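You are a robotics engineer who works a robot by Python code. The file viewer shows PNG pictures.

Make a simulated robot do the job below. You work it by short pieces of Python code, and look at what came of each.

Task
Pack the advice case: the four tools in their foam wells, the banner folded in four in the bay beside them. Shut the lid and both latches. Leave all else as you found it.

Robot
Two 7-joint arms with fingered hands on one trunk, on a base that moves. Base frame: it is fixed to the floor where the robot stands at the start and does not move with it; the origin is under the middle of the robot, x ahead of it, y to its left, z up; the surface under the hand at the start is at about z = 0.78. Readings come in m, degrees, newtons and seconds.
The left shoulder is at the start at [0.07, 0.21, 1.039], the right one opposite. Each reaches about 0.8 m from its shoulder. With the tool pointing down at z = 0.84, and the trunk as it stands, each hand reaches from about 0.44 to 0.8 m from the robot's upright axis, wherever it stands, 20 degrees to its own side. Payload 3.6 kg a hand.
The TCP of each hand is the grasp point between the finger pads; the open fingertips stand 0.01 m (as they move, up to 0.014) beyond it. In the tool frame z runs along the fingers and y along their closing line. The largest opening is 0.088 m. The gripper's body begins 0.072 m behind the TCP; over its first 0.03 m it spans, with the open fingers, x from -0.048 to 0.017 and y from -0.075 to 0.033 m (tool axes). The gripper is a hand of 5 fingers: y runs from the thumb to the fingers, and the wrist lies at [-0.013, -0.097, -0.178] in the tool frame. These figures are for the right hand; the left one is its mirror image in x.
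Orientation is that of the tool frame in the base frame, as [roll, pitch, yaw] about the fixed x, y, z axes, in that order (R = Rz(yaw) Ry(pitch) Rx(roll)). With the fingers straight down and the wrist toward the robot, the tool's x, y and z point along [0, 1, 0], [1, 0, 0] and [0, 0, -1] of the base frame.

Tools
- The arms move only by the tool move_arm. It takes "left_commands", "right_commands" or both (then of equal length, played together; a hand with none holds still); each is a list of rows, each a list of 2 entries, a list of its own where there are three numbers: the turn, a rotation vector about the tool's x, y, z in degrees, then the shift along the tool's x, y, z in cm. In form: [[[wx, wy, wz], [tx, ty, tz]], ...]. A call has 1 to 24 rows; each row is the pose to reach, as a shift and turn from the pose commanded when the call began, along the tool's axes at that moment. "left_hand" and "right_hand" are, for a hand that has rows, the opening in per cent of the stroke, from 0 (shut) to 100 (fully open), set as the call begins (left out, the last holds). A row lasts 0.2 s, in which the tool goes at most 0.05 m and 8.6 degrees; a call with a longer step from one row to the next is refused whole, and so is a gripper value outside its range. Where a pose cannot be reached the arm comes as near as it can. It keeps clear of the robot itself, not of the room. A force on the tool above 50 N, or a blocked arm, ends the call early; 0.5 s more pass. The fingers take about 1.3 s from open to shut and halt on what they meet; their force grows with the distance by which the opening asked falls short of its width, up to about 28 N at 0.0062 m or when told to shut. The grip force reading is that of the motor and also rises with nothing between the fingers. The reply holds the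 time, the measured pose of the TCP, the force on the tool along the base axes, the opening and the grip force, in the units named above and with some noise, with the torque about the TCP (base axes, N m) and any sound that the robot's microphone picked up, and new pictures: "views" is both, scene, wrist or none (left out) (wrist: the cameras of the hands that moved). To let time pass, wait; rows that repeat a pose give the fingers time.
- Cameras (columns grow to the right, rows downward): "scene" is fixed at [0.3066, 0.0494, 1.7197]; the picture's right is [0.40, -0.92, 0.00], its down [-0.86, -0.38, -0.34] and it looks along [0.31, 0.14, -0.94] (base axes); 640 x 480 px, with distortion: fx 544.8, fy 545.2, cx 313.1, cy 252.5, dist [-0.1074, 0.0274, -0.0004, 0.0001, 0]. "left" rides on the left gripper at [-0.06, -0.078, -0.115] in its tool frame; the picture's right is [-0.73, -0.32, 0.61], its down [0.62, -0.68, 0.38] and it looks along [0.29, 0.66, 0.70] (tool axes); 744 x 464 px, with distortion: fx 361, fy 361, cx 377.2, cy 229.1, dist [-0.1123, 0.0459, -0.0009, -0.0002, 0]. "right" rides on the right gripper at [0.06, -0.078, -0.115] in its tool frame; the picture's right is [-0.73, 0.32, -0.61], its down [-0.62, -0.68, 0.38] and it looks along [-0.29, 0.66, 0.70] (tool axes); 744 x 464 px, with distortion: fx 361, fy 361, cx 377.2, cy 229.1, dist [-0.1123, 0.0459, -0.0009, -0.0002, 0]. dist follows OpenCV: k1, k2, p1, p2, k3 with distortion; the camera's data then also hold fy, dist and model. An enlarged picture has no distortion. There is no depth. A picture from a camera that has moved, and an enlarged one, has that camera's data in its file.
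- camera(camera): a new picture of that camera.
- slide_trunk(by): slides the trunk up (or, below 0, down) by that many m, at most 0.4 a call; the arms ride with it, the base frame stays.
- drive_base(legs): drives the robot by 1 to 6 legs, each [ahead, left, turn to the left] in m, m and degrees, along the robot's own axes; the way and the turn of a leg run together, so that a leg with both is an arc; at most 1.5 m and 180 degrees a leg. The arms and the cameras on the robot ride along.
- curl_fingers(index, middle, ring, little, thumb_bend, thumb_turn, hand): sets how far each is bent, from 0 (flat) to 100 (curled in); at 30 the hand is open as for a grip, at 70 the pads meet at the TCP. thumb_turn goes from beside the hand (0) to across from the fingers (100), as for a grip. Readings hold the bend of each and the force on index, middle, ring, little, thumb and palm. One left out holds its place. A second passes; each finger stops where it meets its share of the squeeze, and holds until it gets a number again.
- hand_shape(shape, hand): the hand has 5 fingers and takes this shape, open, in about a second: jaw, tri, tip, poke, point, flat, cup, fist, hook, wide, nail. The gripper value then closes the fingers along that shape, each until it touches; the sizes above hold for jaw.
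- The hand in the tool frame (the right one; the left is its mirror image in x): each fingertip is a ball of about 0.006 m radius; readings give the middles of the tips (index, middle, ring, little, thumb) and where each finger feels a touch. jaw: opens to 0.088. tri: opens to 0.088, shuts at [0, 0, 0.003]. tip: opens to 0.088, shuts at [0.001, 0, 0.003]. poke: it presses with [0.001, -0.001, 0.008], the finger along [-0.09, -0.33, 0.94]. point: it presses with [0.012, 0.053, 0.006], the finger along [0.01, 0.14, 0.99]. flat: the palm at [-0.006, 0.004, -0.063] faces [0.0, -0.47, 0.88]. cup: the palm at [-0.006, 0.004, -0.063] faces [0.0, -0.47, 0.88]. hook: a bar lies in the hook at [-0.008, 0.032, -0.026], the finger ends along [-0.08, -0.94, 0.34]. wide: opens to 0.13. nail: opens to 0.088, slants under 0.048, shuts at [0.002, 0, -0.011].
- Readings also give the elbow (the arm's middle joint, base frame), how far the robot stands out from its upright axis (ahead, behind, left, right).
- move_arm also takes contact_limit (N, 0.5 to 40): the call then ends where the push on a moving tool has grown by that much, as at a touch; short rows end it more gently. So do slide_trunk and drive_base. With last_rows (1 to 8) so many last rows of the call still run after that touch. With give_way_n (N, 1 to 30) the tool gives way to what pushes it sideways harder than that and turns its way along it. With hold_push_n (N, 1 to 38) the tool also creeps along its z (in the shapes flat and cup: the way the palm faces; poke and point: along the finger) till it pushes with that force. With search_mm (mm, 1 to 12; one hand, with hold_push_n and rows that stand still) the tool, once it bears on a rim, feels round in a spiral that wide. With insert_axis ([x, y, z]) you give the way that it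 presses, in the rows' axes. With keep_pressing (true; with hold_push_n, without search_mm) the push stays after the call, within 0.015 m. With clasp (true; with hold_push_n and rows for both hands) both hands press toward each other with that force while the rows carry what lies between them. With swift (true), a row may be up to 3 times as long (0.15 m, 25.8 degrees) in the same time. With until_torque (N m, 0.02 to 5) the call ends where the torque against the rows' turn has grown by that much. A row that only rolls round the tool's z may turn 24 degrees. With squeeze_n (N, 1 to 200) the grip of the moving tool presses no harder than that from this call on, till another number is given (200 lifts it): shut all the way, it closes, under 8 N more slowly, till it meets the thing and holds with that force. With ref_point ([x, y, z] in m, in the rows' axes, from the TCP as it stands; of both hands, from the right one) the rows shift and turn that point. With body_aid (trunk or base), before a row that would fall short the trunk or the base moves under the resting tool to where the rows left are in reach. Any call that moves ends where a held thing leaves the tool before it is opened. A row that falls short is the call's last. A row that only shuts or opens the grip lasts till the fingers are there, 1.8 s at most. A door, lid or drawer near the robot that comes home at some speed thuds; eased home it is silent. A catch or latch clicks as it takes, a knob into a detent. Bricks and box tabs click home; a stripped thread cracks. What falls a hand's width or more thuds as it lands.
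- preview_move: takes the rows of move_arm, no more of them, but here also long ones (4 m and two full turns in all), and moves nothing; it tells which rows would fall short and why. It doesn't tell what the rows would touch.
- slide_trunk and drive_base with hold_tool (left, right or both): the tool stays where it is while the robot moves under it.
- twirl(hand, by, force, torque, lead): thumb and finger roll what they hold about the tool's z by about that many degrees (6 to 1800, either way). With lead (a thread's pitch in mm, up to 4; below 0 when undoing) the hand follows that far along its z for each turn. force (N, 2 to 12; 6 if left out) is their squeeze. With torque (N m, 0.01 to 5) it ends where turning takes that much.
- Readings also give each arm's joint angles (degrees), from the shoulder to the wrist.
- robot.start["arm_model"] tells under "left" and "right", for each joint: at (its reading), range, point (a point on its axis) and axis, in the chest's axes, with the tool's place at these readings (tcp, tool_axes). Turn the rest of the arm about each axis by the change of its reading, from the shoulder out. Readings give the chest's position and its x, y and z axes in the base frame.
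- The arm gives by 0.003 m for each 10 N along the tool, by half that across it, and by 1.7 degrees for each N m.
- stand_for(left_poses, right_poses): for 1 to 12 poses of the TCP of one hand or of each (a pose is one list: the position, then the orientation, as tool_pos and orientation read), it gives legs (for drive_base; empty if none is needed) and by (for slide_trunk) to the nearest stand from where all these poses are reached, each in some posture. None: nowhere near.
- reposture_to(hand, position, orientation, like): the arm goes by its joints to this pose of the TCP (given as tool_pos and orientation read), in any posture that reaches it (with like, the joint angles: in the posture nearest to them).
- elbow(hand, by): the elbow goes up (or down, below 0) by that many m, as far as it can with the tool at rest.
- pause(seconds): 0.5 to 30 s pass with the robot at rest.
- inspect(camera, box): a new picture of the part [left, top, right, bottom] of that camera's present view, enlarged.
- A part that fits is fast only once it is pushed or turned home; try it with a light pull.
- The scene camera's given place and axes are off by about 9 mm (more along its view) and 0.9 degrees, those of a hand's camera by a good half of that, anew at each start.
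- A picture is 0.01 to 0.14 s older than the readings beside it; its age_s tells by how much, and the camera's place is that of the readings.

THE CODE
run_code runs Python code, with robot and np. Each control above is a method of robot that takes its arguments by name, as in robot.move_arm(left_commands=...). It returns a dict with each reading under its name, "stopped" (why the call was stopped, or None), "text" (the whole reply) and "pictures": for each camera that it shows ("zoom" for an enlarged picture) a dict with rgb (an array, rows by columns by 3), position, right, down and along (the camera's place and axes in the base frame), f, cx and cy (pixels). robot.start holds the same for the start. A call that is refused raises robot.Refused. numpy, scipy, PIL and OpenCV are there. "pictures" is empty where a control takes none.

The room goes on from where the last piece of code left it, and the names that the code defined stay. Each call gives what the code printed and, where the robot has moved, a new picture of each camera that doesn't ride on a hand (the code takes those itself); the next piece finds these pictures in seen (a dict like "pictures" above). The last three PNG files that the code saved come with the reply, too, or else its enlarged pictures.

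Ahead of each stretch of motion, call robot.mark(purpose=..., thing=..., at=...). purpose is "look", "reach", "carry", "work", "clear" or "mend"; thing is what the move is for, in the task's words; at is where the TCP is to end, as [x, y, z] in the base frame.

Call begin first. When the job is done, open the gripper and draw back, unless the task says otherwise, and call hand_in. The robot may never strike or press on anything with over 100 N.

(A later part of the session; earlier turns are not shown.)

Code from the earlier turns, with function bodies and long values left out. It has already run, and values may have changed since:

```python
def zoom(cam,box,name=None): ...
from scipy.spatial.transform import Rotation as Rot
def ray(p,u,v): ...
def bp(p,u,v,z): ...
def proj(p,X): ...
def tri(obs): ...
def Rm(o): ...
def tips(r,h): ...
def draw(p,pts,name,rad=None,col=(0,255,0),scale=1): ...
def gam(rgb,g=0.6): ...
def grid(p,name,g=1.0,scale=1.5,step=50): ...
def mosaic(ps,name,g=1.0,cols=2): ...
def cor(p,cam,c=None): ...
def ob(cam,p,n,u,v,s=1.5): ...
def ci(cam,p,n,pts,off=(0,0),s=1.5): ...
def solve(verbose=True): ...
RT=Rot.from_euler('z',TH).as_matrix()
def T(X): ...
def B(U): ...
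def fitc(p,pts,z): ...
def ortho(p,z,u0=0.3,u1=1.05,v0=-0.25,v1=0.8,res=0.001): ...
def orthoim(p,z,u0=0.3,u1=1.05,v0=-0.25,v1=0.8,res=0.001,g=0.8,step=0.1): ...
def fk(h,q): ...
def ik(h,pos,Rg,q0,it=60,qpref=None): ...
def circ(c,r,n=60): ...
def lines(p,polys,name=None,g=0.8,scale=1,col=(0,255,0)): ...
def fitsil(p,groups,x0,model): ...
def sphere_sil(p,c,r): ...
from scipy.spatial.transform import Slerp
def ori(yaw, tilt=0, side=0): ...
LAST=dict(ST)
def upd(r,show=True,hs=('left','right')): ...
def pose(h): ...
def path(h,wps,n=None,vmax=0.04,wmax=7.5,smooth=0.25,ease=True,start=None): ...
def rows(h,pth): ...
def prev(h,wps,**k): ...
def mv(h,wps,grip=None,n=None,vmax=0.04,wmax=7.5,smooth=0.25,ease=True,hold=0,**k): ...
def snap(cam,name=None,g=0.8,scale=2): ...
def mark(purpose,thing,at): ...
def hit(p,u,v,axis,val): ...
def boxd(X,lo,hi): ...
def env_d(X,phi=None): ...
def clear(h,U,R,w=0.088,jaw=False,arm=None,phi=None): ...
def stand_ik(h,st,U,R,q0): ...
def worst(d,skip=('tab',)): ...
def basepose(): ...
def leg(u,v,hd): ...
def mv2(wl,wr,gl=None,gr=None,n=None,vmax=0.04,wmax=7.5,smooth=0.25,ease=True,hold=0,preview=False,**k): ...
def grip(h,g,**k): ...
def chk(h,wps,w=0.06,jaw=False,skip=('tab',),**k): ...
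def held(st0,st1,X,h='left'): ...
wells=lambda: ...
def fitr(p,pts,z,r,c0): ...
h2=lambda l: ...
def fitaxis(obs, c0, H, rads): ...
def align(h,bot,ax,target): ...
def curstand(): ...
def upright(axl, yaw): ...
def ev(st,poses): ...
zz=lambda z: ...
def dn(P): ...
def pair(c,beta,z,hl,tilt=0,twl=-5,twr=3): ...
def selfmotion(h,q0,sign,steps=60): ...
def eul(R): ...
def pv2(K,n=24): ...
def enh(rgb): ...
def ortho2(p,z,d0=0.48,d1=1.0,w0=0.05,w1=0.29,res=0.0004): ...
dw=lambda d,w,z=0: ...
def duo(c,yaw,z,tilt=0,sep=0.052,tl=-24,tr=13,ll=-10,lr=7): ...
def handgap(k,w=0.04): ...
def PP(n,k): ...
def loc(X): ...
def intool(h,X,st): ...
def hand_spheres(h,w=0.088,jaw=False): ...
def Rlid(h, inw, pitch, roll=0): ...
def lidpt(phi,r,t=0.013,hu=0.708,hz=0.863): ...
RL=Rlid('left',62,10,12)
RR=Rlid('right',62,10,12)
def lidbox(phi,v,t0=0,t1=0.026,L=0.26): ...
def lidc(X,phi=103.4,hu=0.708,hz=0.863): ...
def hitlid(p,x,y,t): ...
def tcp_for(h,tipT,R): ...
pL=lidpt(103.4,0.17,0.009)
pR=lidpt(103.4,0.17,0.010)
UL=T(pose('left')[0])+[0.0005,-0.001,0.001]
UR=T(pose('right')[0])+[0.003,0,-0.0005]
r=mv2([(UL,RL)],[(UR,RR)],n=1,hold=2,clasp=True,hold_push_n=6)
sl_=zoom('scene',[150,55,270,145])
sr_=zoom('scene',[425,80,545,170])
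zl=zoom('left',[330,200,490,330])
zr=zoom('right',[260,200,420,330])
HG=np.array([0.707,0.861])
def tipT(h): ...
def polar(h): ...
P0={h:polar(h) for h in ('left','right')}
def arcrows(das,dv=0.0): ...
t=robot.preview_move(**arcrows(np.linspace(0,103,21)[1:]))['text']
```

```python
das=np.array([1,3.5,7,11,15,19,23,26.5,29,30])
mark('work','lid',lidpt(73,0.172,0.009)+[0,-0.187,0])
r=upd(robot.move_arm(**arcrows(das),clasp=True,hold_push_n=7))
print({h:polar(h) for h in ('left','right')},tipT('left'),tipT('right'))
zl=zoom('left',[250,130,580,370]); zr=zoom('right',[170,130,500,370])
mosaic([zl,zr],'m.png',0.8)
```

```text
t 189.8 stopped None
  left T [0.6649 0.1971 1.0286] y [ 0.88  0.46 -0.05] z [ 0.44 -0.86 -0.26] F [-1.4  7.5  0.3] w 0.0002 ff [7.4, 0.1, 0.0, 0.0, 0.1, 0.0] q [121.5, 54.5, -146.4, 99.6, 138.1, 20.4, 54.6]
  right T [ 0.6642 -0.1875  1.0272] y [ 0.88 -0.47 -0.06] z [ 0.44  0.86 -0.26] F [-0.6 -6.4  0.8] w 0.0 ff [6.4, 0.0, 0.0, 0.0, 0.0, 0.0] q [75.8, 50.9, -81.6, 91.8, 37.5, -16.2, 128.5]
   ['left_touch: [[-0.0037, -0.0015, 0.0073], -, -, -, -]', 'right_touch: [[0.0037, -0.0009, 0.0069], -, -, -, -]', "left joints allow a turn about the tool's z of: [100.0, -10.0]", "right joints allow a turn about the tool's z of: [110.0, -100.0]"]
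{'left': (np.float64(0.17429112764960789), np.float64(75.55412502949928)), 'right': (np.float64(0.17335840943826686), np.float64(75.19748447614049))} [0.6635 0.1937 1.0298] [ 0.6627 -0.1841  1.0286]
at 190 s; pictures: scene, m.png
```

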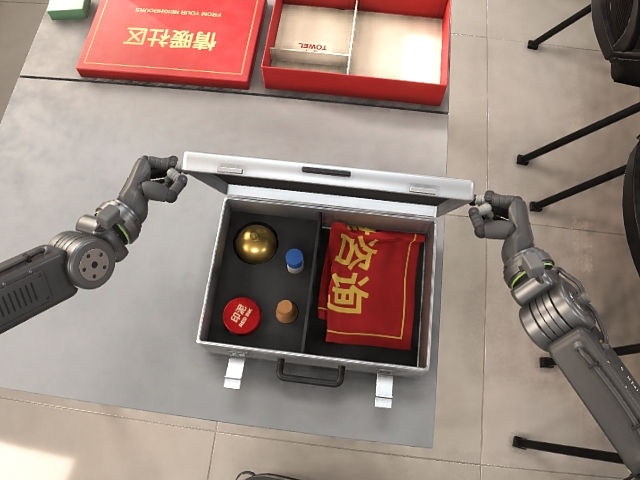

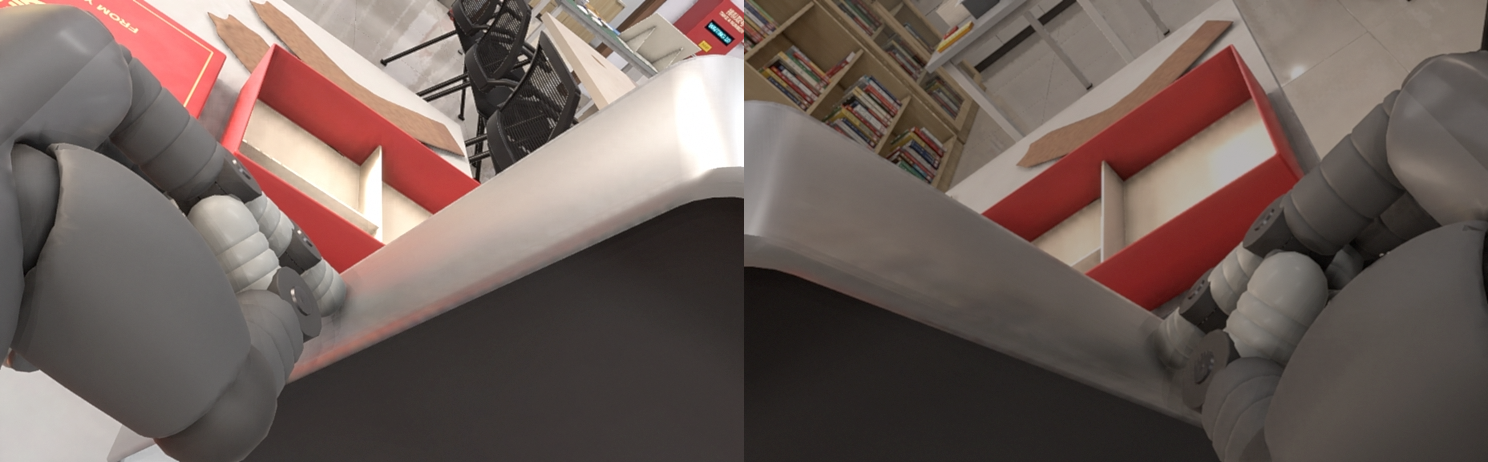

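```python
print(LAST['left_fingertips'][0],LAST['right_fingertips'][0])
das=np.array([1.5,5,9.5,14,18.5,23,27.5,32,36.5,41,45.5,50,54,57.5,60,61.5])
t=robot.preview_move(**arcrows(np.r_[das,66,72]))['text']; print(t)
if t.startswith('every'):
    mark('work','lid',lidpt(10,0.172,0.009)+[0,-0.187,0])
    r=upd(robot.move_arm(**arcrows(das),clasp=True,hold_push_n=7))
    print({h:polar(h) for h in ('left','right')},tipT('left'),tipT('right'))
    print(LAST['left_fingertips'][0],LAST['right_fingertips'][0])
    zl=snap('left'); zr=snap('right')
    mosaic([zl,zr],'m.png',0.8)
```

```text
[-0.0016, -0.0028, 0.002] [0.0018, -0.003, 0.0019]
every row is in reach
left fingertips at the last pose, as now bent (base frame): [[0.456, 0.335, 0.872], [0.427, 0.366, 0.873], [0.417, 0.37, 0.863], [0.41, 0.376, 0.855], [0.432, 0.361, 0.884]]
right fingertips at the last pose, as now bent (base frame): [[0.567, -0.023, 0.87], [0.558, -0.065, 0.872], [0.552, -0.073, 0.86], [0.549, -0.081, 0.852], [0.56, -0.057, 0.882]]
t 193.4 stopped None
  left T [0.5376 0.1949 0.9022] y [ 0.88  0.47 -0.05] z [ 0.44 -0.86 -0.27] F [-2.2  5.7 -1.7] w 0.0002 ff [8.3, 0.0, 0.0, 0.0, 0.0, 0.0] q [103.0, 67.9, -145.9, 117.9, 129.3, 39.7, 41.2]
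  right T [ 0.5408 -0.1883  0.8995] y [ 0.88 -0.47 -0.06] z [ 0.44  0.86 -0.26] F [-1.1 -6.4 -1. ] w 0.0 ff [6.8, 0.1, 0.0, 0.0, 0.0, 0.0] q [29.0, 57.7, -51.7, 111.2, -1.1, -17.5, 144.4]
   ['left_touch: [[-0.0046, 0.004, 0.0094], -, -, -, -]', 'right_touch: [[0.004, 0.0017, 0.0077], -, -, -, -]', "left joints allow a turn about the tool's z of: [130.0, -20.0]", "right joints allow a turn about the tool's z of: [160.0, -120.0]"]
{'left': (np.float64(0.17083808435290632), np.float64(14.273000391029099)), 'right': (np.float64(0.16853450443600823), np.float64(13.298371922576024))} [0.5414 0.1923 0.9031] [ 0.543  -0.1861  0.8998]
[-0.0021, 0.0021, 0.0037] [0.0011, 0.0009, 0.0028]
at 193 s; pictures: scene, m.png
```

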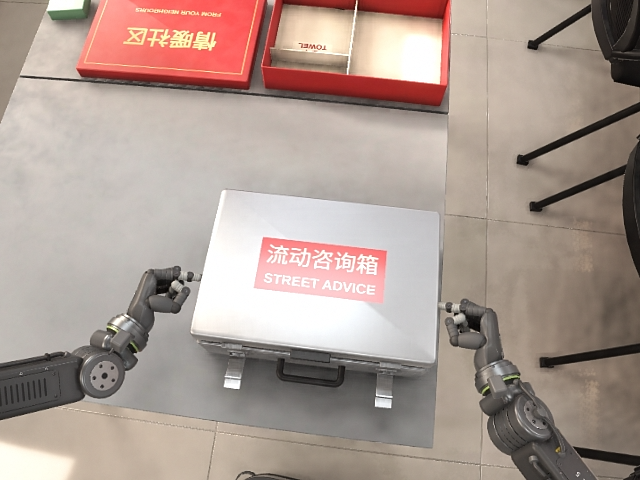

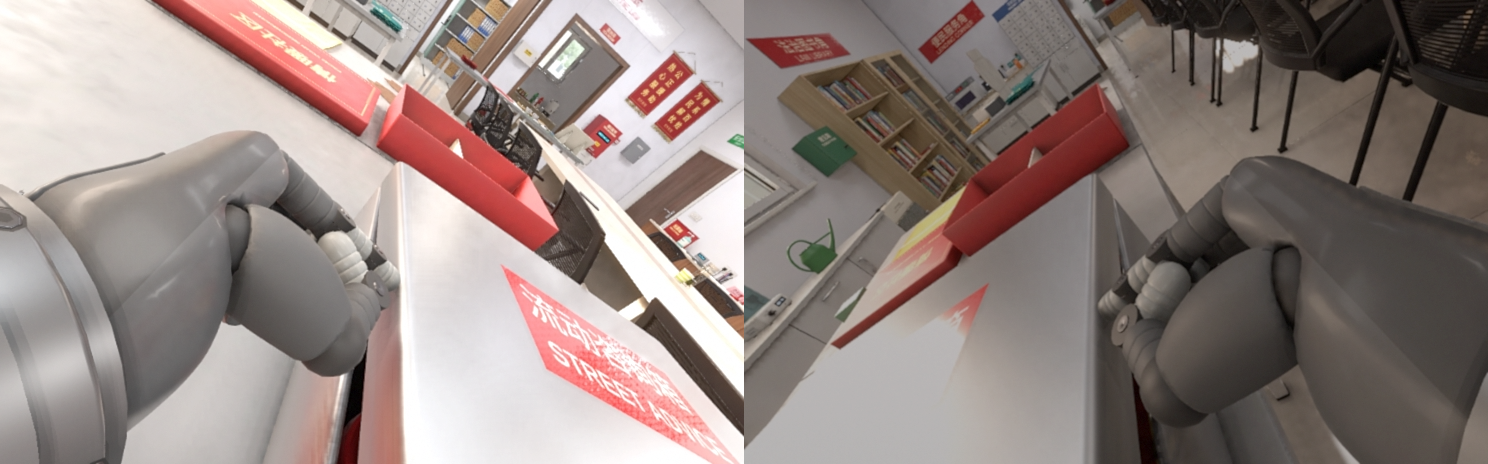

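```python
das=np.array([1.2,3.2,5.2,6.9,8.2,9.2,9.9,10.4,10.4,10.4])
mark('work','lid',lidpt(0,0.172,0.009)+[0,-0.187,0])
r=upd(robot.move_arm(**arcrows(das),clasp=True,hold_push_n=7))
print({h:polar(h) for h in ('left','right')},tipT('left'),tipT('right'))
print(T(r['left_mean force']),T(r['right_mean force']))
zl=zoom('left',[250,130,580,464]); zr=zoom('right',[170,130,500,464])
mosaic([zl,zr],'m.png',0.8)
a=zoom('scene',[190,310,290,400]); b=zoom('scene',[345,330,445,420])
mosaic([a,b],'m2.png',1.1)
```

```text
t 196.1 stopped None
  left T [0.5324 0.195  0.8739] y [ 0.88  0.47 -0.05] z [ 0.44 -0.86 -0.27] F [2.2 6.4 0. ] w 0.0002 ff [6.2, 0.0, 0.0, 0.0, 0.0, 0.0] q [96.1, 65.2, -144.4, 114.6, 125.1, 43.9, 44.8]
  right T [ 0.536  -0.1883  0.8698] y [ 0.88 -0.47 -0.06] z [ 0.44  0.86 -0.26] F [-1.2 -6.3  1.9] w 0.0 ff [7.0, 0.1, 0.0, 0.0, 0.0, 0.0] q [22.9, 54.5, -48.0, 108.1, -5.5, -14.7, 143.9]
   ['left_mean force: [-0.09, 6.78, 0.89]', 'left_touch: [[-0.0043, 0.0023, 0.0081], -, -, -, -]', 'right_mean force: [1.28, -7.27, 2.47]', 'right_touch: [[0.0034, 0.0011, 0.0065], -, -, -, -]', "left joints allow a turn about the tool's z of: [120.0, -30.0]", "right joints allow a turn about the tool's z of: [160.0, -110.0]", 'heard: thud']
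{'left': (np.float64(0.17270494152648397), np.float64(4.463173318459698)), 'right': (np.float64(0.16903843918653075), np.float64(3.0746298924754822))} [0.5348 0.1937 0.8744] [ 0.5382 -0.1861  0.8701]
[1.8393 6.5264 0.89  ] [-0.8375 -7.3342  2.47  ]
at 196 s; pictures: scene, m.png, m2.png
```

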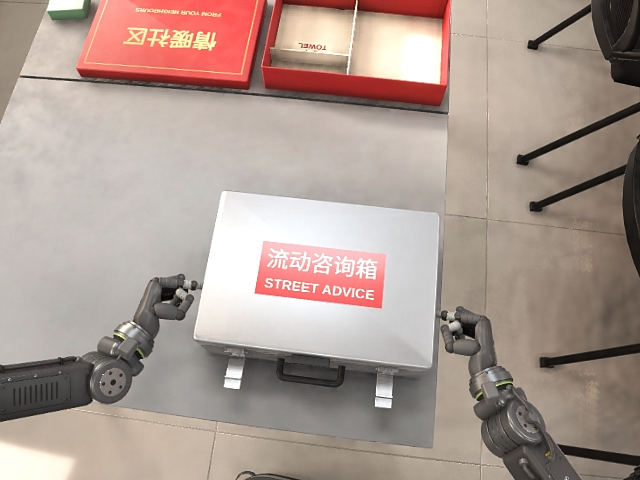

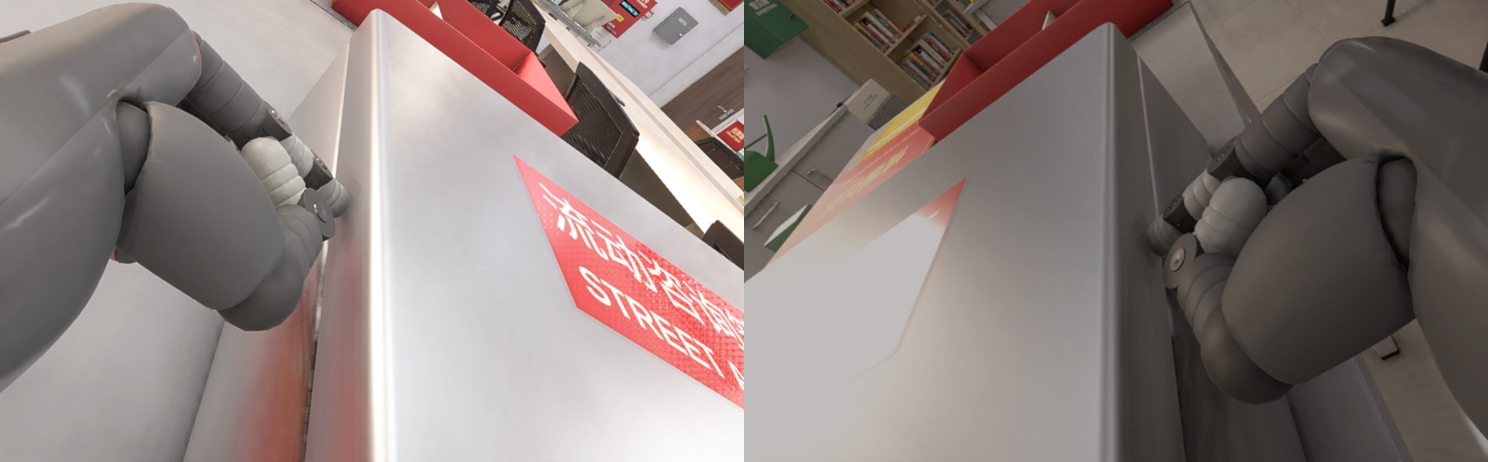

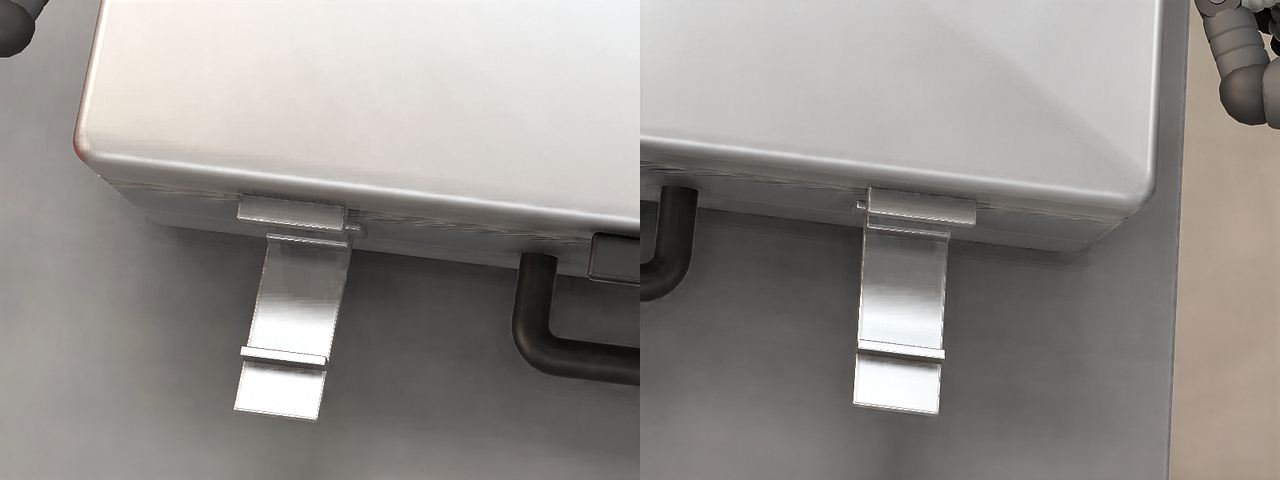

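```python
def seam(v,z): return np.array([B([u,v,z]) for u in np.linspace(0.448,0.706,30)])
lines(cor(zl,'left'),[seam(0.188,0.86),seam(0.188,0.885)],'l.png',0.8,1.5)
lines(cor(zr,'right'),[seam(-0.180,0.86),seam(-0.180,0.885)],'r.png',0.7,1.5)
def poke_sph(h):
    s=[(0.0017,0.001,0.003,0.0065),(0.003,0.007,-0.013,0.008),(0.005,0.014,-0.033,0.009),(0.007,0.018,-0.05,0.009),
       (-0.007,-0.004,-0.039,0.0065),(-0.021,-0.005,-0.046,0.0065),(-0.031,-0.007,-0.052,0.0065),
       (-0.009,0.018,-0.032,0.009),(-0.024,0.016,-0.036,0.009),(-0.038,0.014,-0.044,0.009),(-0.035,0.0,-0.042,0.008),
       (0.005,-0.002,-0.035,0.007),(0.002,-0.018,-0.027,0.009),(0,-0.03,-0.042,0.011),(0.002,-0.03,-0.062,0.017)]
    for x in (0.005,-0.014,-0.033): s+=[(x,0.018,-0.068,0.015),(x,-0.005,-0.085,0.016),(x*0.8-0.003,-0.03,-0.1,0.02)]
    s+=[(-0.0126,-0.058,-0.125,0.037),(-0.0126,-0.075,-0.15,0.037),(-0.0126,-0.097,-0.178,0.05),(0.063,-0.085,-0.122,0.02),(0.035,-0.075,-0.13,0.012)]
    s=np.array(s)
    if h=='left': s[:,0]*=-1
    return s
TIP={'left':np.array([-0.0017,0.001,0.003]),'right':np.array([0.0017,0.001,0.003])}
FD={'left':np.array([0.09,-0.33,0.94]),'right':np.array([-0.09,-0.33,0.94])}
def Rfin(h,yaw,pitch,roll):
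    # finger points inward by yaw from ahead, down by pitch; roll 0 = handshake, 90 = palm down
    s=1 if h=='left' else -1
    f=FD[h]/np.linalg.norm(FD[h]); up=np.array([-s,0,0.]); up-=f*(up@f); up/=np.linalg.norm(up)
    A=np.stack([f,np.cross(up,f),up],1)
    M=Rot.from_euler('ZYX',[-s*yaw,pitch,s*roll],degrees=True).as_matrix()
    return RT@M@A.T
def pclear(h,tip,R):
    s=poke_sph(h); Rt=RT.T@R; X=np.array(tip)+(s[:,:3]-TIP[h])@Rt.T; rad=s[:,3]
    D={'tab':boxd(X,np.array([0.336,-0.21,0.74]),np.array([1.6,0.725,0.779])),'case':boxd(X,np.array([0.446,-0.181,0.77]),np.array([0.708,0.189,0.886]))}
    return {k:(round(float((d-rad).min()),3),int((d-rad).argmin())) for k,d in D.items()},X,rad
print((RT.T@Rfin('left',84,18,12)).round(2),(RT.T@RL).round(2))
st=curstand(); print(st)
for yaw in (80,60,45,30):
  for pitch,roll in ((10,20),(10,40),(18,20),(18,40),(18,60)):
    o=[]
    XX=[]
    for h,v in (('left',0.127),('right',-0.121)):
        R=Rfin(h,yaw,pitch,roll); tip=np.array([0.394,v,0.823]); c,X,rad=pclear(h,tip,R); XX.append(X)
        U=tip-RT.T@R@TIP[h]
        q,e,arm=stand_ik(h,st,U,R,np.array(LAST['right_joint angles']))
        o.append(f"{c['tab']} e{e:.3f} {q.round(0).astype(int).tolist()} wr{arm[2].round(2)}")
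    g=(np.linalg.norm(XX[0][:,None]-XX[1][None],axis=2)-rad[:,None]-rad[None]).min()
    print(yaw,pitch,roll,round(g,2),o)
```

```text
[[ 0.18  0.9   0.4 ]
 [ 0.24  0.36 -0.9 ]
 [-0.95  0.26 -0.15]] [[-0.17  0.89  0.43]
 [ 0.21  0.46 -0.86]
 [-0.96 -0.06 -0.26]]
(np.float64(-0.0018660180867464907), np.float64(0.0033415611262064978), np.float64(-4.1), np.float64(1.1338))
80 10 20 0.24 ['(-0.016, 23) e0.000 [-30, 5, 6, 108, -42, 37, 124] wr[0.24 0.25 0.77]', '(-0.016, 23) e0.000 [-24, 9, -4, 105, -42, 34, 124] wr[ 0.24 -0.24  0.77]']
80 10 40 0.24 ['(-0.031, 23) e0.000 [-21, 3, 9, 94, -36, 60, 108] wr[0.27 0.26 0.73]', '(-0.02, 23) e0.000 [-16, 5, 0, 91, -37, 58, 108] wr[ 0.27 -0.26  0.73]']
80 18 20 0.24 ['(-0.005, 23) e0.000 [-32, 9, 4, 113, -47, 30, 126] wr[0.24 0.25 0.79]', '(-0.005, 23) e0.000 [-24, 15, -7, 110, -47, 26, 126] wr[ 0.24 -0.25  0.79]']
80 18 40 0.24 ['(-0.017, 23) e0.000 [-24, 7, 8, 100, -40, 53, 108] wr[0.27 0.27 0.75]', '(-0.013, 23) e0.000 [-17, 10, -2, 96, -41, 51, 108] wr[ 0.27 -0.27  0.75]']
80 18 60 0.24 ['(-0.045, 24) e0.000 [-14, 10, 7, 86, -36, 73, 94] wr[0.31 0.29 0.73]', '(-0.009, 20) e0.000 [-7, 10, -2, 82, -38, 72, 95] wr[ 0.31 -0.28  0.73]']
60 10 20 0.23 ['(-0.009, 22) e0.000 [-33, -22, 14, 112, -52, 38, 116] wr[0.2  0.19 0.77]', '(-0.009, 22) e0.000 [-30, -19, 7, 109, -57, 37, 118] wr[ 0.2  -0.18  0.77]']
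60 10 40 0.24 ['(-0.012, 22) e0.000 [-24, -18, 19, 99, -44, 58, 100] wr[0.23 0.21 0.73]', '(-0.012, 22) e0.000 [-22, -15, 11, 96, -46, 56, 100] wr[ 0.23 -0.21  0.73]']
60 18 20 0.23 ['(0.003, 22) e0.000 [-34, -21, 14, 117, -63, 34, 121] wr[0.2  0.19 0.79]', '(0.003, 22) e0.000 [-32, -16, 5, 114, -66, 30, 122] wr[ 0.2  -0.19  0.79]']
60 18 40 0.24 ['(-0.007, 23) e0.000 [-28, -15, 18, 106, -50, 52, 101] wr[0.22 0.22 0.75]', '(-0.007, 23) e0.000 [-25, -12, 9, 103, -51, 49, 101] wr[ 0.22 -0.22  0.75]']
60 18 60 0.24 ['(-0.021, 23) e0.000 [-20, -7, 18, 95, -44, 68, 87] wr[0.26 0.25 0.73]', '(-0.019, 23) e0.000 [-16, -5, 9, 91, -45, 66, 87] wr[ 0.26 -0.25  0.73]']
45 10 20 0.15 ['(0.0, 10) e0.057 [-21, 34, -42, 117, -95, -67, 170] wr[0.19 0.15 0.79]', '(0.0, 10) e0.046 [-5, 38, -59, 114, -88, -71, 170] wr[ 0.18 -0.15  0.79]']
45 10 40 0.17 ['(-0.011, 22) e0.000 [-29, -21, 13, 100, -28, 52, 78] wr[0.21 0.17 0.73]', '(-0.011, 22) e0.000 [-26, -21, 8, 97, -34, 52, 80] wr[ 0.21 -0.16  0.73]']
45 18 20 0.14 ['(0.007, 10) e0.009 [-14, 38, -51, 118, -90, -70, 170] wr[0.19 0.14 0.8 ]', '(0.007, 10) e0.005 [-7, 34, -56, 114, -90, -63, 170] wr[ 0.19 -0.13  0.8 ]']
45 18 40 0.17 ['(0.001, 22) e0.000 [-32, -21, 13, 107, -37, 45, 80] wr[0.21 0.17 0.75]', '(0.001, 22) e0.000 [-29, -21, 8, 104, -44, 45, 84] wr[ 0.21 -0.17  0.75]']
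45 18 60 0.22 ['(-0.007, 23) e0.000 [-22, -21, 24, 98, -47, 66, 79] wr[0.23 0.21 0.73]', '(-0.007, 23) e0.000 [-20, -19, 16, 95, -50, 65, 79] wr[ 0.23 -0.21  0.73]']
30 10 20 0.06 ['(0.0, 10) e0.015 [-14, 24, -48, 111, -98, -80, 170] wr[0.2  0.08 0.79]', '(0.0, 10) e0.012 [-5, 23, -58, 107, -95, -80, 170] wr[ 0.2  -0.08  0.78]']
30 10 40 0.09 ['(0.001, 22) e0.017 [-12, 29, -50, 103, -111, -80, 170] wr[0.21 0.11 0.75]', '(0.001, 22) e0.014 [-1, 28, -61, 99, -108, -80, 170] wr[ 0.21 -0.11  0.74]']
30 18 20 0.06 ['(0.007, 10) e0.000 [-27, 12, -31, 113, -108, -60, 170] wr[0.19 0.09 0.79]', '(0.007, 10) e0.000 [-23, 9, -35, 109, -110, -54, 170] wr[ 0.19 -0.08  0.79]']
30 18 40 0.09 ['(0.009, 10) e0.000 [-17, 27, -43, 105, -113, -72, 170] wr[0.2  0.12 0.75]', '(0.009, 10) e0.000 [-11, 25, -49, 102, -113, -67, 170] wr[ 0.2  -0.12  0.75]']
30 18 60 0.14 ['(0.0, 14) e0.000 [-12, 35, -47, 99, -123, -74, 170] wr[0.22 0.17 0.73]', '(0.0, 14) e0.000 [-25, -21, 9, 96, -35, 57, 58] wr[ 0.22 -0.16  0.73]']
at 196 s; pictures: l.png, r.png
```

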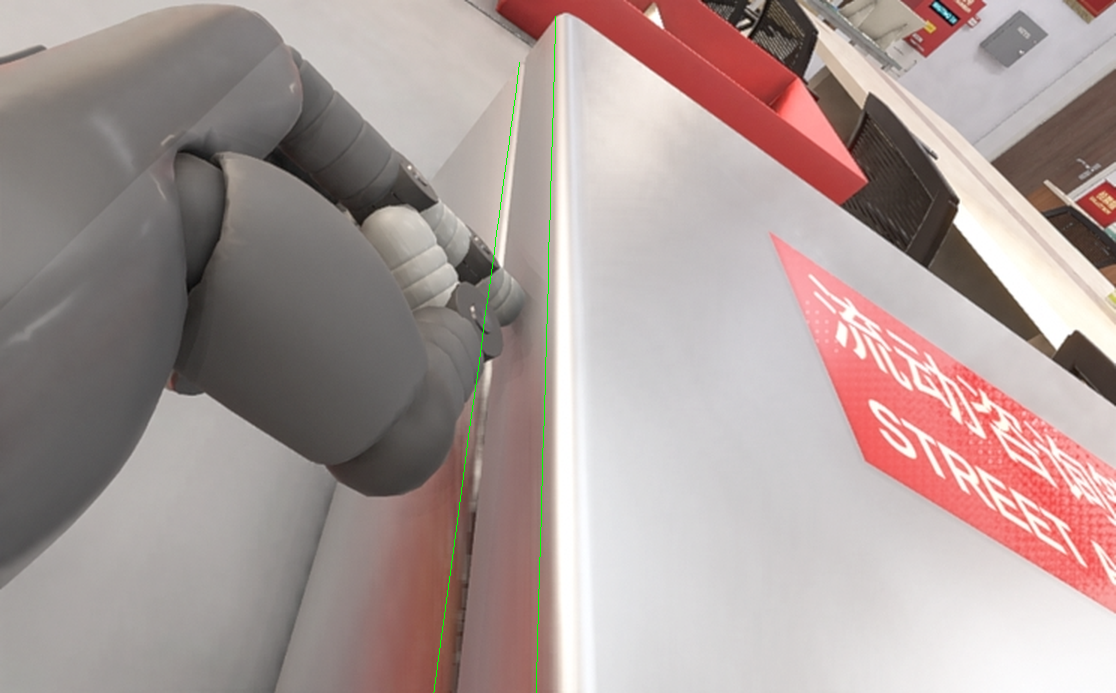

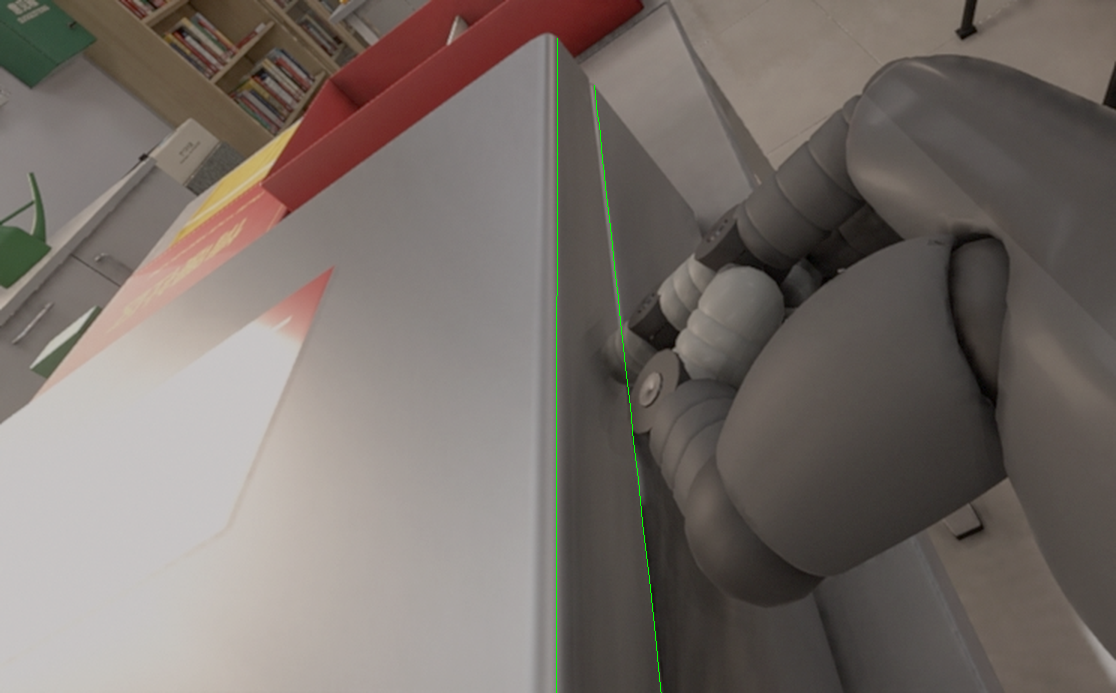

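```python
def latch_path(h,yaw0,yaw1,pitch0,pitch1,roll0,roll1,HL=(0.441,0.836),rad=0.043,off=0.0095):
    s=1 if h=='left' else -1; vc={'left':0.1225,'right':-0.1175}[h]
    W=[]
    for a in (0,15,30,45,60,75,90):
        t=a/90; R=Rfin(h,yaw0+(yaw1-yaw0)*t,pitch0+(pitch1-pitch0)*t,roll0+(roll1-roll0)*t); ar=np.radians(a)
        tip=np.array([HL[0]-rad*np.cos(ar)-off*np.sin(ar),vc+s*0.004*(1-t),HL[1]+rad*np.sin(ar)-off*np.cos(ar)])
        W.append((tip-RT.T@R@TIP[h],R,tip))
    return W
for yaw,pitch,roll in [(70,28,0),(70,35,15),(55,28,0),(55,35,15),(55,35,30),(45,35,30),(45,42,45),(30,42,45),(30,42,60),(15,45,80)]:
    o=[];XX=[]
    for h in ('left','right'):
        W=latch_path(h,yaw,yaw,pitch,pitch,roll,roll)
        U,R,tip=W[0]; tip=tip-[0,0,0.006]; c,X,rad=pclear(h,tip,R); XX.append(X); c2=pclear(h,W[-1][2],R)[0]
        q,e,arm=stand_ik(h,st,U,R,np.array(LAST[h+'_joint angles']))
        o.append(f"{c['tab'][0]} {c2['case']} e{e:.3f} {q.round(0).astype(int).tolist()} wr{arm[2].round(2)}")
    g=(np.linalg.norm(XX[0][:,None]-XX[1][None],axis=2)-rad[:,None]-rad[None]).min()
    K={}
    for h in ('left','right'):
        s=1 if h=='left' else -1
        W=latch_path(h,yaw,yaw,pitch,pitch,roll,roll); U0=T(pose(h)[0]); R=W[0][1]
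        K[h]=[(U0+[-0.01,s*0.02,0],None),(np.array([0.42,U0[1]+s*0.02,0.86]),R),(W[0][0]+[-0.01,s*0.03,-0.004],R)]+[w[:2] for w in W]
    t=robot.preview_move(**{h+'_commands':rows(h,path(h,K[h],24)) for h in K})['text'].split('\n')
    print(yaw,pitch,roll,round(g,2),o,'\n     ',[l[:200] for l in t if 'fingertips' not in l])
```

```text
70 28 0 0.23 ['0.015 (0.008, 0) e0.000 [49, 61, -117, 132, 127, 80, 4] wr[0.21 0.2  0.87]', '0.015 (0.008, 0) e0.000 [-15, 40, -36, 129, -47, -36, 141] wr[ 0.21 -0.19  0.87]'] 
      ['every row is in reach']
70 35 15 0.24 ['0.02 (0.008, 0) e0.000 [58, 60, -128, 128, 117, 80, -1] wr[0.22 0.22 0.85]', '0.02 (0.008, 0) e0.000 [-19, 38, -29, 125, -58, -21, 137] wr[ 0.22 -0.21  0.85]'] 
      ['every row is in reach']
55 28 0 0.16 ['0.015 (0.008, 0) e0.000 [3, 51, -67, 132, 123, 79, -16] wr[0.2  0.15 0.87]', '0.015 (0.008, 0) e0.000 [-16, 30, -41, 129, -58, -52, 142] wr[ 0.2  -0.14  0.87]'] 
      ['every row is in reach']
55 35 15 0.17 ['0.02 (0.008, 0) e0.000 [14, 56, -80, 129, 116, 79, -20] wr[0.2  0.17 0.85]', '0.02 (0.008, 0) e0.000 [-18, 33, -38, 126, -67, -42, 139] wr[ 0.2  -0.16  0.85]'] 
      ['every row is in reach']
55 35 30 0.2 ['0.021 (0.008, 0) e0.000 [28, 59, -97, 123, 105, 79, -14] wr[0.2  0.2  0.82]', '0.021 (0.008, 0) e0.000 [-26, 24, -23, 121, -101, -17, 160] wr[ 0.2  -0.19  0.82]'] 
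      ['every row is in reach']
45 35 30 0.14 ['0.021 (0.008, 0) e0.000 [7, 52, -74, 124, 103, 79, -24] wr[0.2  0.16 0.82]', '0.021 (0.008, 0) e0.000 [-22, 26, -33, 121, -91, -36, 147] wr[ 0.19 -0.16  0.82]'] 
      ['every row is in reach']
45 42 45 0.18 ['0.026 (0.008, 0) e0.000 [26, 59, -95, 124, 103, 79, -28] wr[0.2  0.2  0.82]', '0.026 (0.008, 0) e0.000 [-22, 30, -29, 121, -99, -25, 147] wr[ 0.2  -0.19  0.82]'] 
      ['every row is in reach']
30 42 45 0.1 ['0.026 (0.008, 0) e0.000 [-3, 46, -63, 123, 99, 77, -43] wr[0.19 0.14 0.82]', '0.026 (0.008, 0) e0.000 [-16, 30, -44, 120, -89, -50, 133] wr[ 0.19 -0.14  0.82]'] 
      ['every row is in reach']
30 42 60 0.15 ['0.022 (0.008, 0) e0.000 [13, 55, -82, 121, 95, 79, -40] wr[0.2  0.18 0.81]', '0.022 (0.008, 0) e0.000 [-19, 31, -36, 118, -106, -36, 143] wr[ 0.2  -0.17  0.81]'] 
      ['every row is in reach']
15 45 80 0.14 ['0.022 (0.008, 0) e0.000 [17, 55, -86, 121, 95, 79, -54] wr[0.2  0.18 0.81]', '0.022 (0.008, 0) e0.000 [-14, 36, -42, 119, -102, -41, 126] wr[ 0.2  -0.17  0.81]'] 
      ['every row is in reach']
at 196 s; pictures: scene
```

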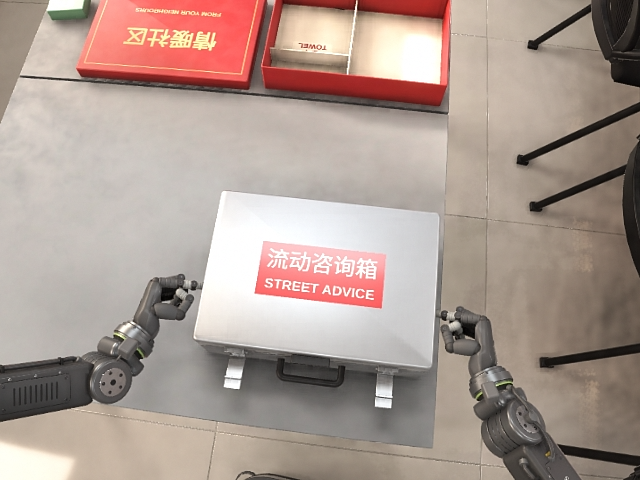

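```python
RF={h:Rfin(h,55,32,15) for h in ('left','right')}
VC={'left':0.1225,'right':-0.1175}
K={}
for h in ('left','right'):
    s=1 if h=='left' else -1
    U0=T(pose(h)[0]); Ra=pose(h)[1]; sl=Slerp([0,1],Rot.from_matrix([Ra,RF[h]]))
    tipe=np.array([0.383,VC[h]+s*0.030,0.830])
    K[h]=[(U0+[-0.002,s*0.018,0.002],None),(np.array([0.48,U0[1]+s*0.024,0.872]),sl(0.25).as_matrix()),(np.array([0.41,U0[1]+s*0.012,0.855]),sl(0.7).as_matrix()),(tipe-RT.T@RF[h]@TIP[h],RF[h])]
    for p,R in path(h,K[h],10): print(h,T(p),pclear(h,T(p+R@TIP[h]),R)[0])
mv2(K['left'],K['right'],n=10,preview=True)
```

```text
left [0.5298 0.2064 0.875 ] {'tab': (0.061, 9), 'case': (0.008, 0)}
left [0.5101 0.2124 0.8739] {'tab': (0.062, 9), 'case': (0.014, 0)}
left [0.4901 0.216  0.8717] {'tab': (0.061, 9), 'case': (0.018, 0)}
left [0.4676 0.2153 0.8681] {'tab': (0.059, 9), 'case': (0.018, 0)}
left [0.4456 0.2128 0.8635] {'tab': (0.057, 9), 'case': (0.015, 0)}
left [0.4261 0.206  0.8574] {'tab': (0.052, 9), 'case': (0.016, 0)}
left [0.4094 0.1953 0.8504] {'tab': (0.047, 10), 'case': (0.027, 0)}
left [0.3955 0.1812 0.8424] {'tab': (0.039, 10), 'case': (0.041, 0)}
left [0.3848 0.1627 0.8333] {'tab': (0.031, 10), 'case': (0.052, 0)}
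left [0.38   0.1544 0.8292] {'tab': (0.027, 10), 'case': (0.057, 0)}
right [ 0.5333 -0.1998  0.8711] {'tab': (0.069, 10), 'case': (0.01, 0)}
right [ 0.5132 -0.2056  0.8715] {'tab': (0.073, 10), 'case': (0.016, 0)}
right [ 0.4928 -0.2093  0.8706] {'tab': (0.075, 10), 'case': (0.019, 0)}
right [ 0.4701 -0.2088  0.868 ] {'tab': (0.073, 10), 'case': (0.019, 0)}
right [ 0.4477 -0.2066  0.864 ] {'tab': (0.069, 10), 'case': (0.017, 0)}
right [ 0.4277 -0.2002  0.858 ] {'tab': (0.061, 10), 'case': (0.017, 0)}
right [ 0.4106 -0.1898  0.8509] {'tab': (0.051, 10), 'case': (0.027, 0)}
right [ 0.3961 -0.1761  0.8428] {'tab': (0.04, 10), 'case': (0.04, 0)}
right [ 0.3849 -0.1577  0.8335] {'tab': (0.031, 10), 'case': (0.052, 0)}
right [ 0.38   -0.1494  0.8292] {'tab': (0.027, 10), 'case': (0.057, 0)}
every row is in reach
left fingertips at the last pose, as now bent (base frame): [[0.325, 0.255, 0.828], [0.285, 0.27, 0.832], [0.275, 0.276, 0.823], [0.268, 0.282, 0.816], [0.291, 0.264, 0.843]]
right fingertips at the last pose, as now bent (base frame): [[0.41, -0.029, 0.829], [0.384, -0.064, 0.835], [0.379, -0.074, 0.824], [0.376, -0.083, 0.817], [0.385, -0.054, 0.844]]
at 196 s; pictures: scene
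```

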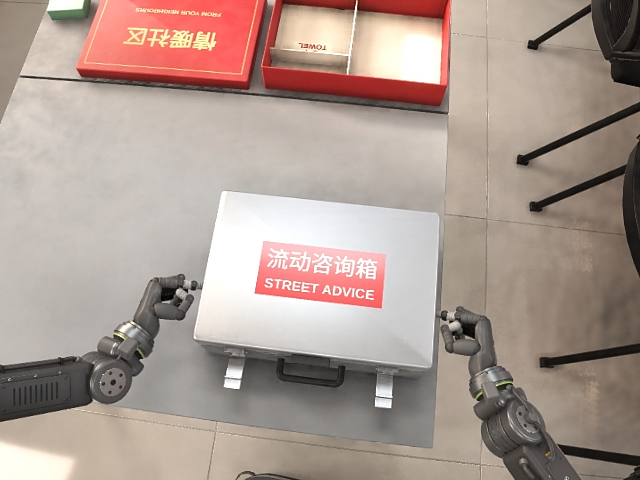

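```python
a={}
for h in ('left','right'):
    s=1 if h=='left' else -1
    p0,Ra=pose(h)
    pth=[(B(T(p0)+[0,s*0.008,0]),Ra)]+[(p+RT@np.array([0,s*(0.008 if k<2 else 0.004 if k<6 else 0.002),0]),R) for k,(p,R) in enumerate(path(h,K[h],10))]
    a[h+'_commands']=rows(h,pth)
mark('reach','latches',K['right'][-1][0])
r=upd(robot.move_arm(**a))
print(tipT('left'),tipT('right'),r['left_elbow'],r['right_elbow'],r['stands out'])
zl=zoom('left',[280,130,600,400]); zr=zoom('right',[150,130,470,400])
def lever(h,ang=0,HL=(0.441,0.836),L=0.054,w=0.0125):
    ar=np.radians(ang); v=VC[h]; t=np.array([HL[0]-L*np.cos(ar),HL[1]+L*np.sin(ar)])
    return np.array([B(x) for x in [(HL[0],v-w,HL[1]),(t[0],v-w,t[1]),(t[0],v+w,t[1]),(HL[0],v+w,HL[1]),(HL[0],v-w,HL[1])]])
lines(cor(zl,'left'),[lever('left')],'l.png',0.8,2)
lines(cor(zr,'right'),[lever('right')],'r.png',0.7,2)
```

```text
t 199.7 stopped None
  left T [0.3818 0.1557 0.8261] y [0.67 0.66 0.35] z [ 0.75 -0.56 -0.35] F [-0.7  0.6  0.5] w 0.0002 ff [0.0, 0.0, 0.0, 0.0, 0.1, 0.0] q [13.7, 61.5, -83.8, 129.4, 111.1, 80.0, -10.0]
  right T [ 0.3831 -0.1497  0.8283] y [ 0.66 -0.66  0.36] z [ 0.75  0.56 -0.35] F [0.5 0.  0.5] w 0.0 ff [0.0, 0.0, 0.0, 0.0, 0.1, 0.1] q [-30.2, 25.0, -22.0, 126.8, -73.8, -24.5, 143.5]
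   ["left joints allow a turn about the tool's z of: [180.0, -50.0]", "right joints allow a turn about the tool's z of: [80.0, -180.0]"]
[0.3833 0.1532 0.8268] [ 0.3854 -0.1474  0.8283] [0.0088, 0.4837, 0.9694] [0.0171, -0.3287, 0.8759] [0.408, 0.267, 0.53, 0.4]
at 200 s; pictures: scene, l.png, r.png
```

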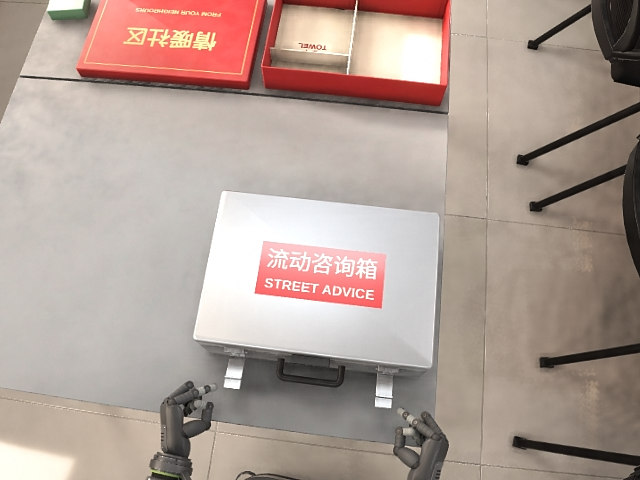

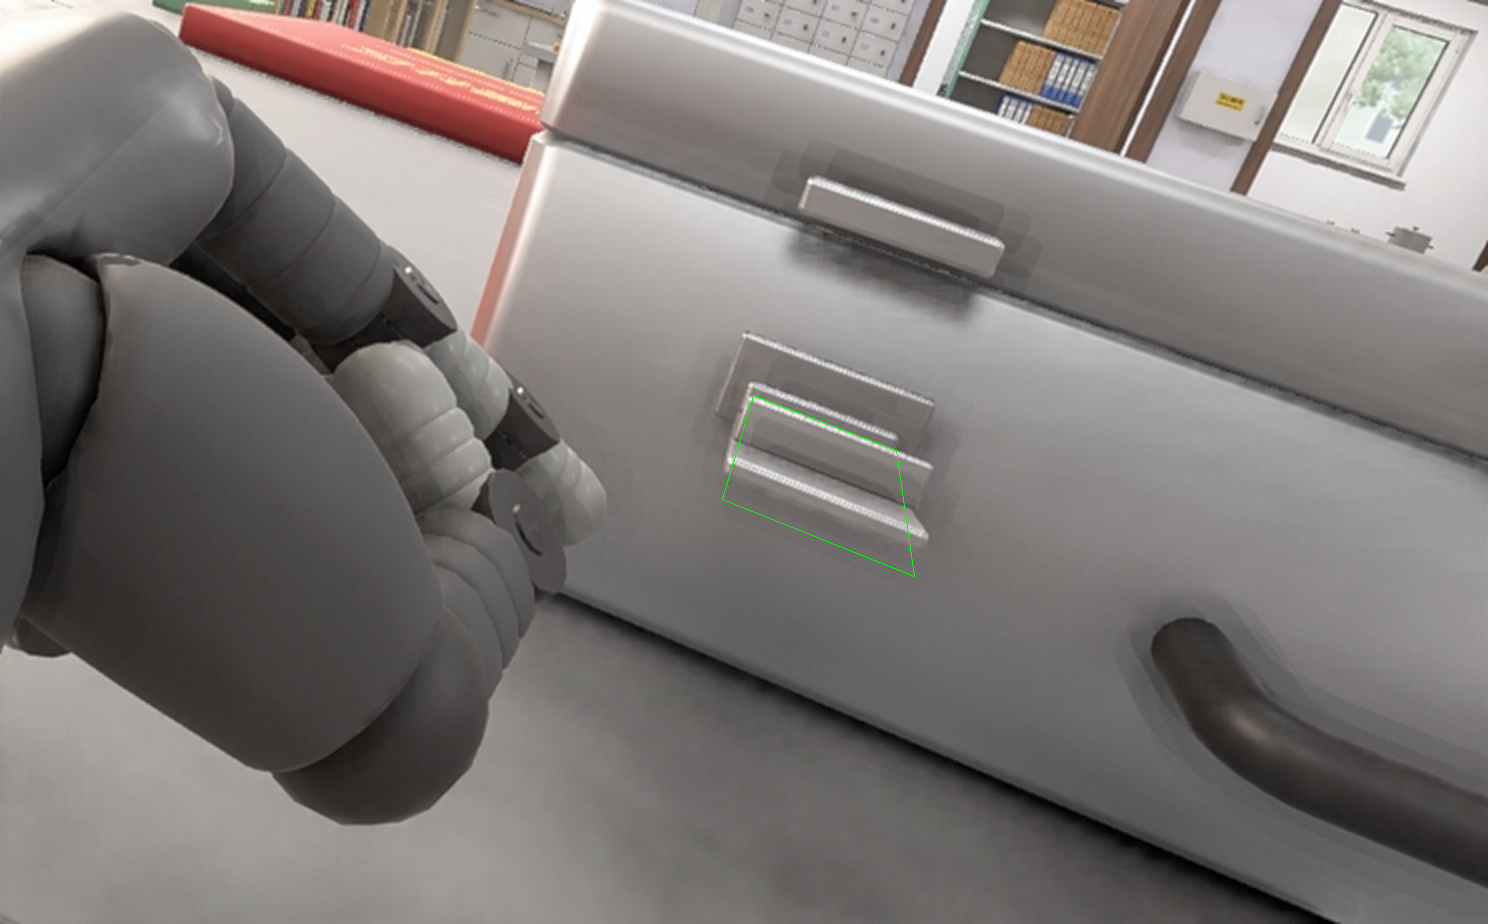

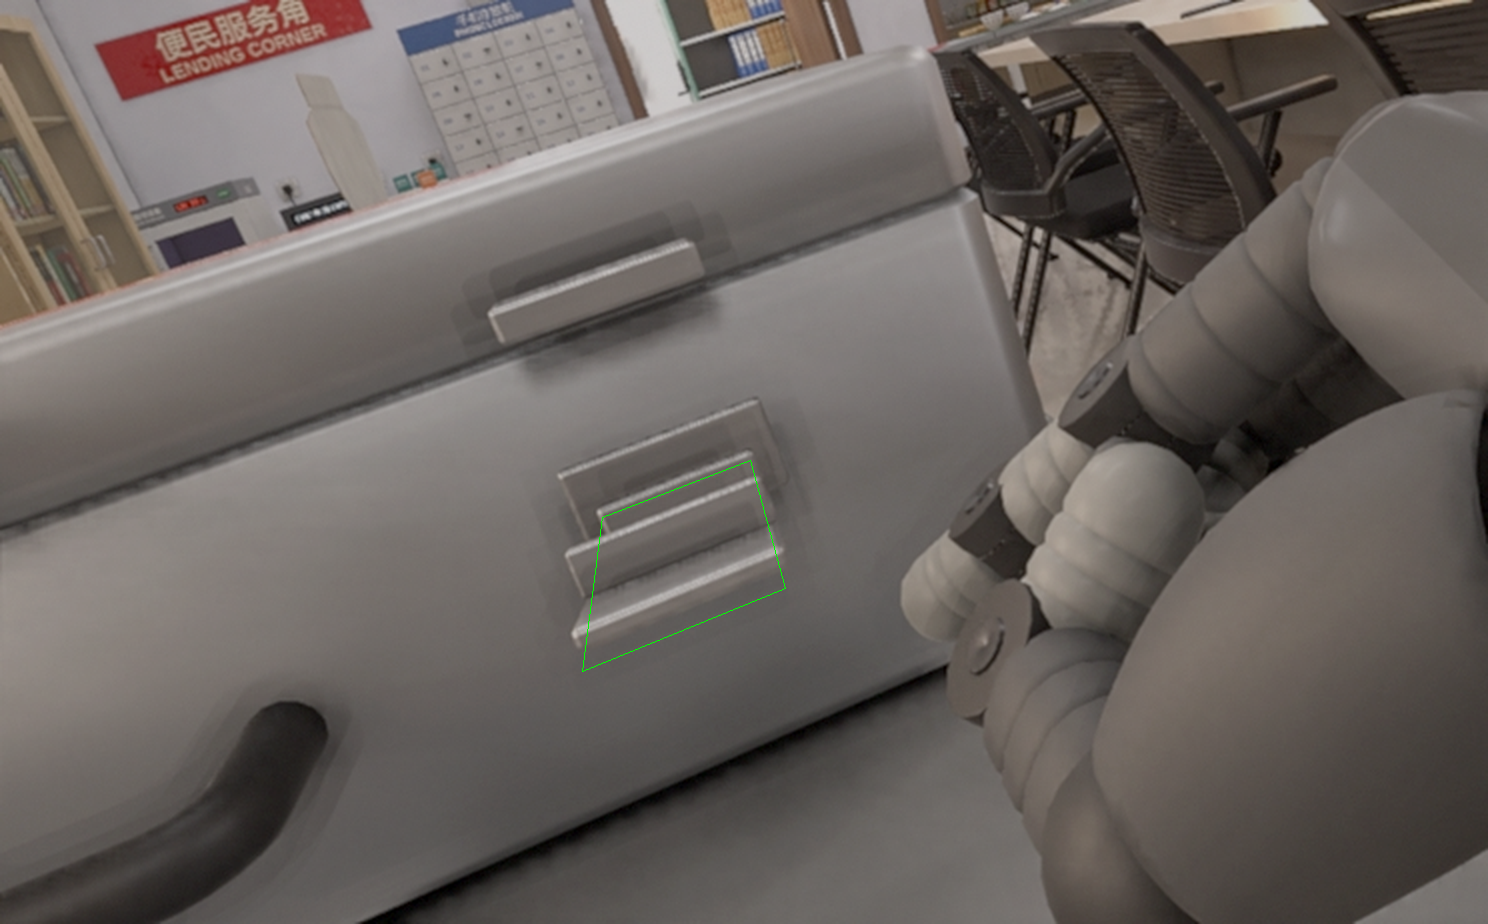

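```python
sa=zoom('scene',[200,335,280,395]); sb=zoom('scene',[350,355,430,415])
mosaic([sa,sb],'m.png',1.2)
wl_=zoom('left',[415,195,495,255]); wr_=zoom('right',[255,210,335,280])
mosaic([wl_,wr_],'m2.png',0.8)
print(sa['rgb'].shape,wl_['rgb'].shape,wr_['rgb'].shape)
```

```text
(480, 640, 3) (462, 744, 3) (462, 744, 3)
at 200 s; pictures: m.png, m2.png
```

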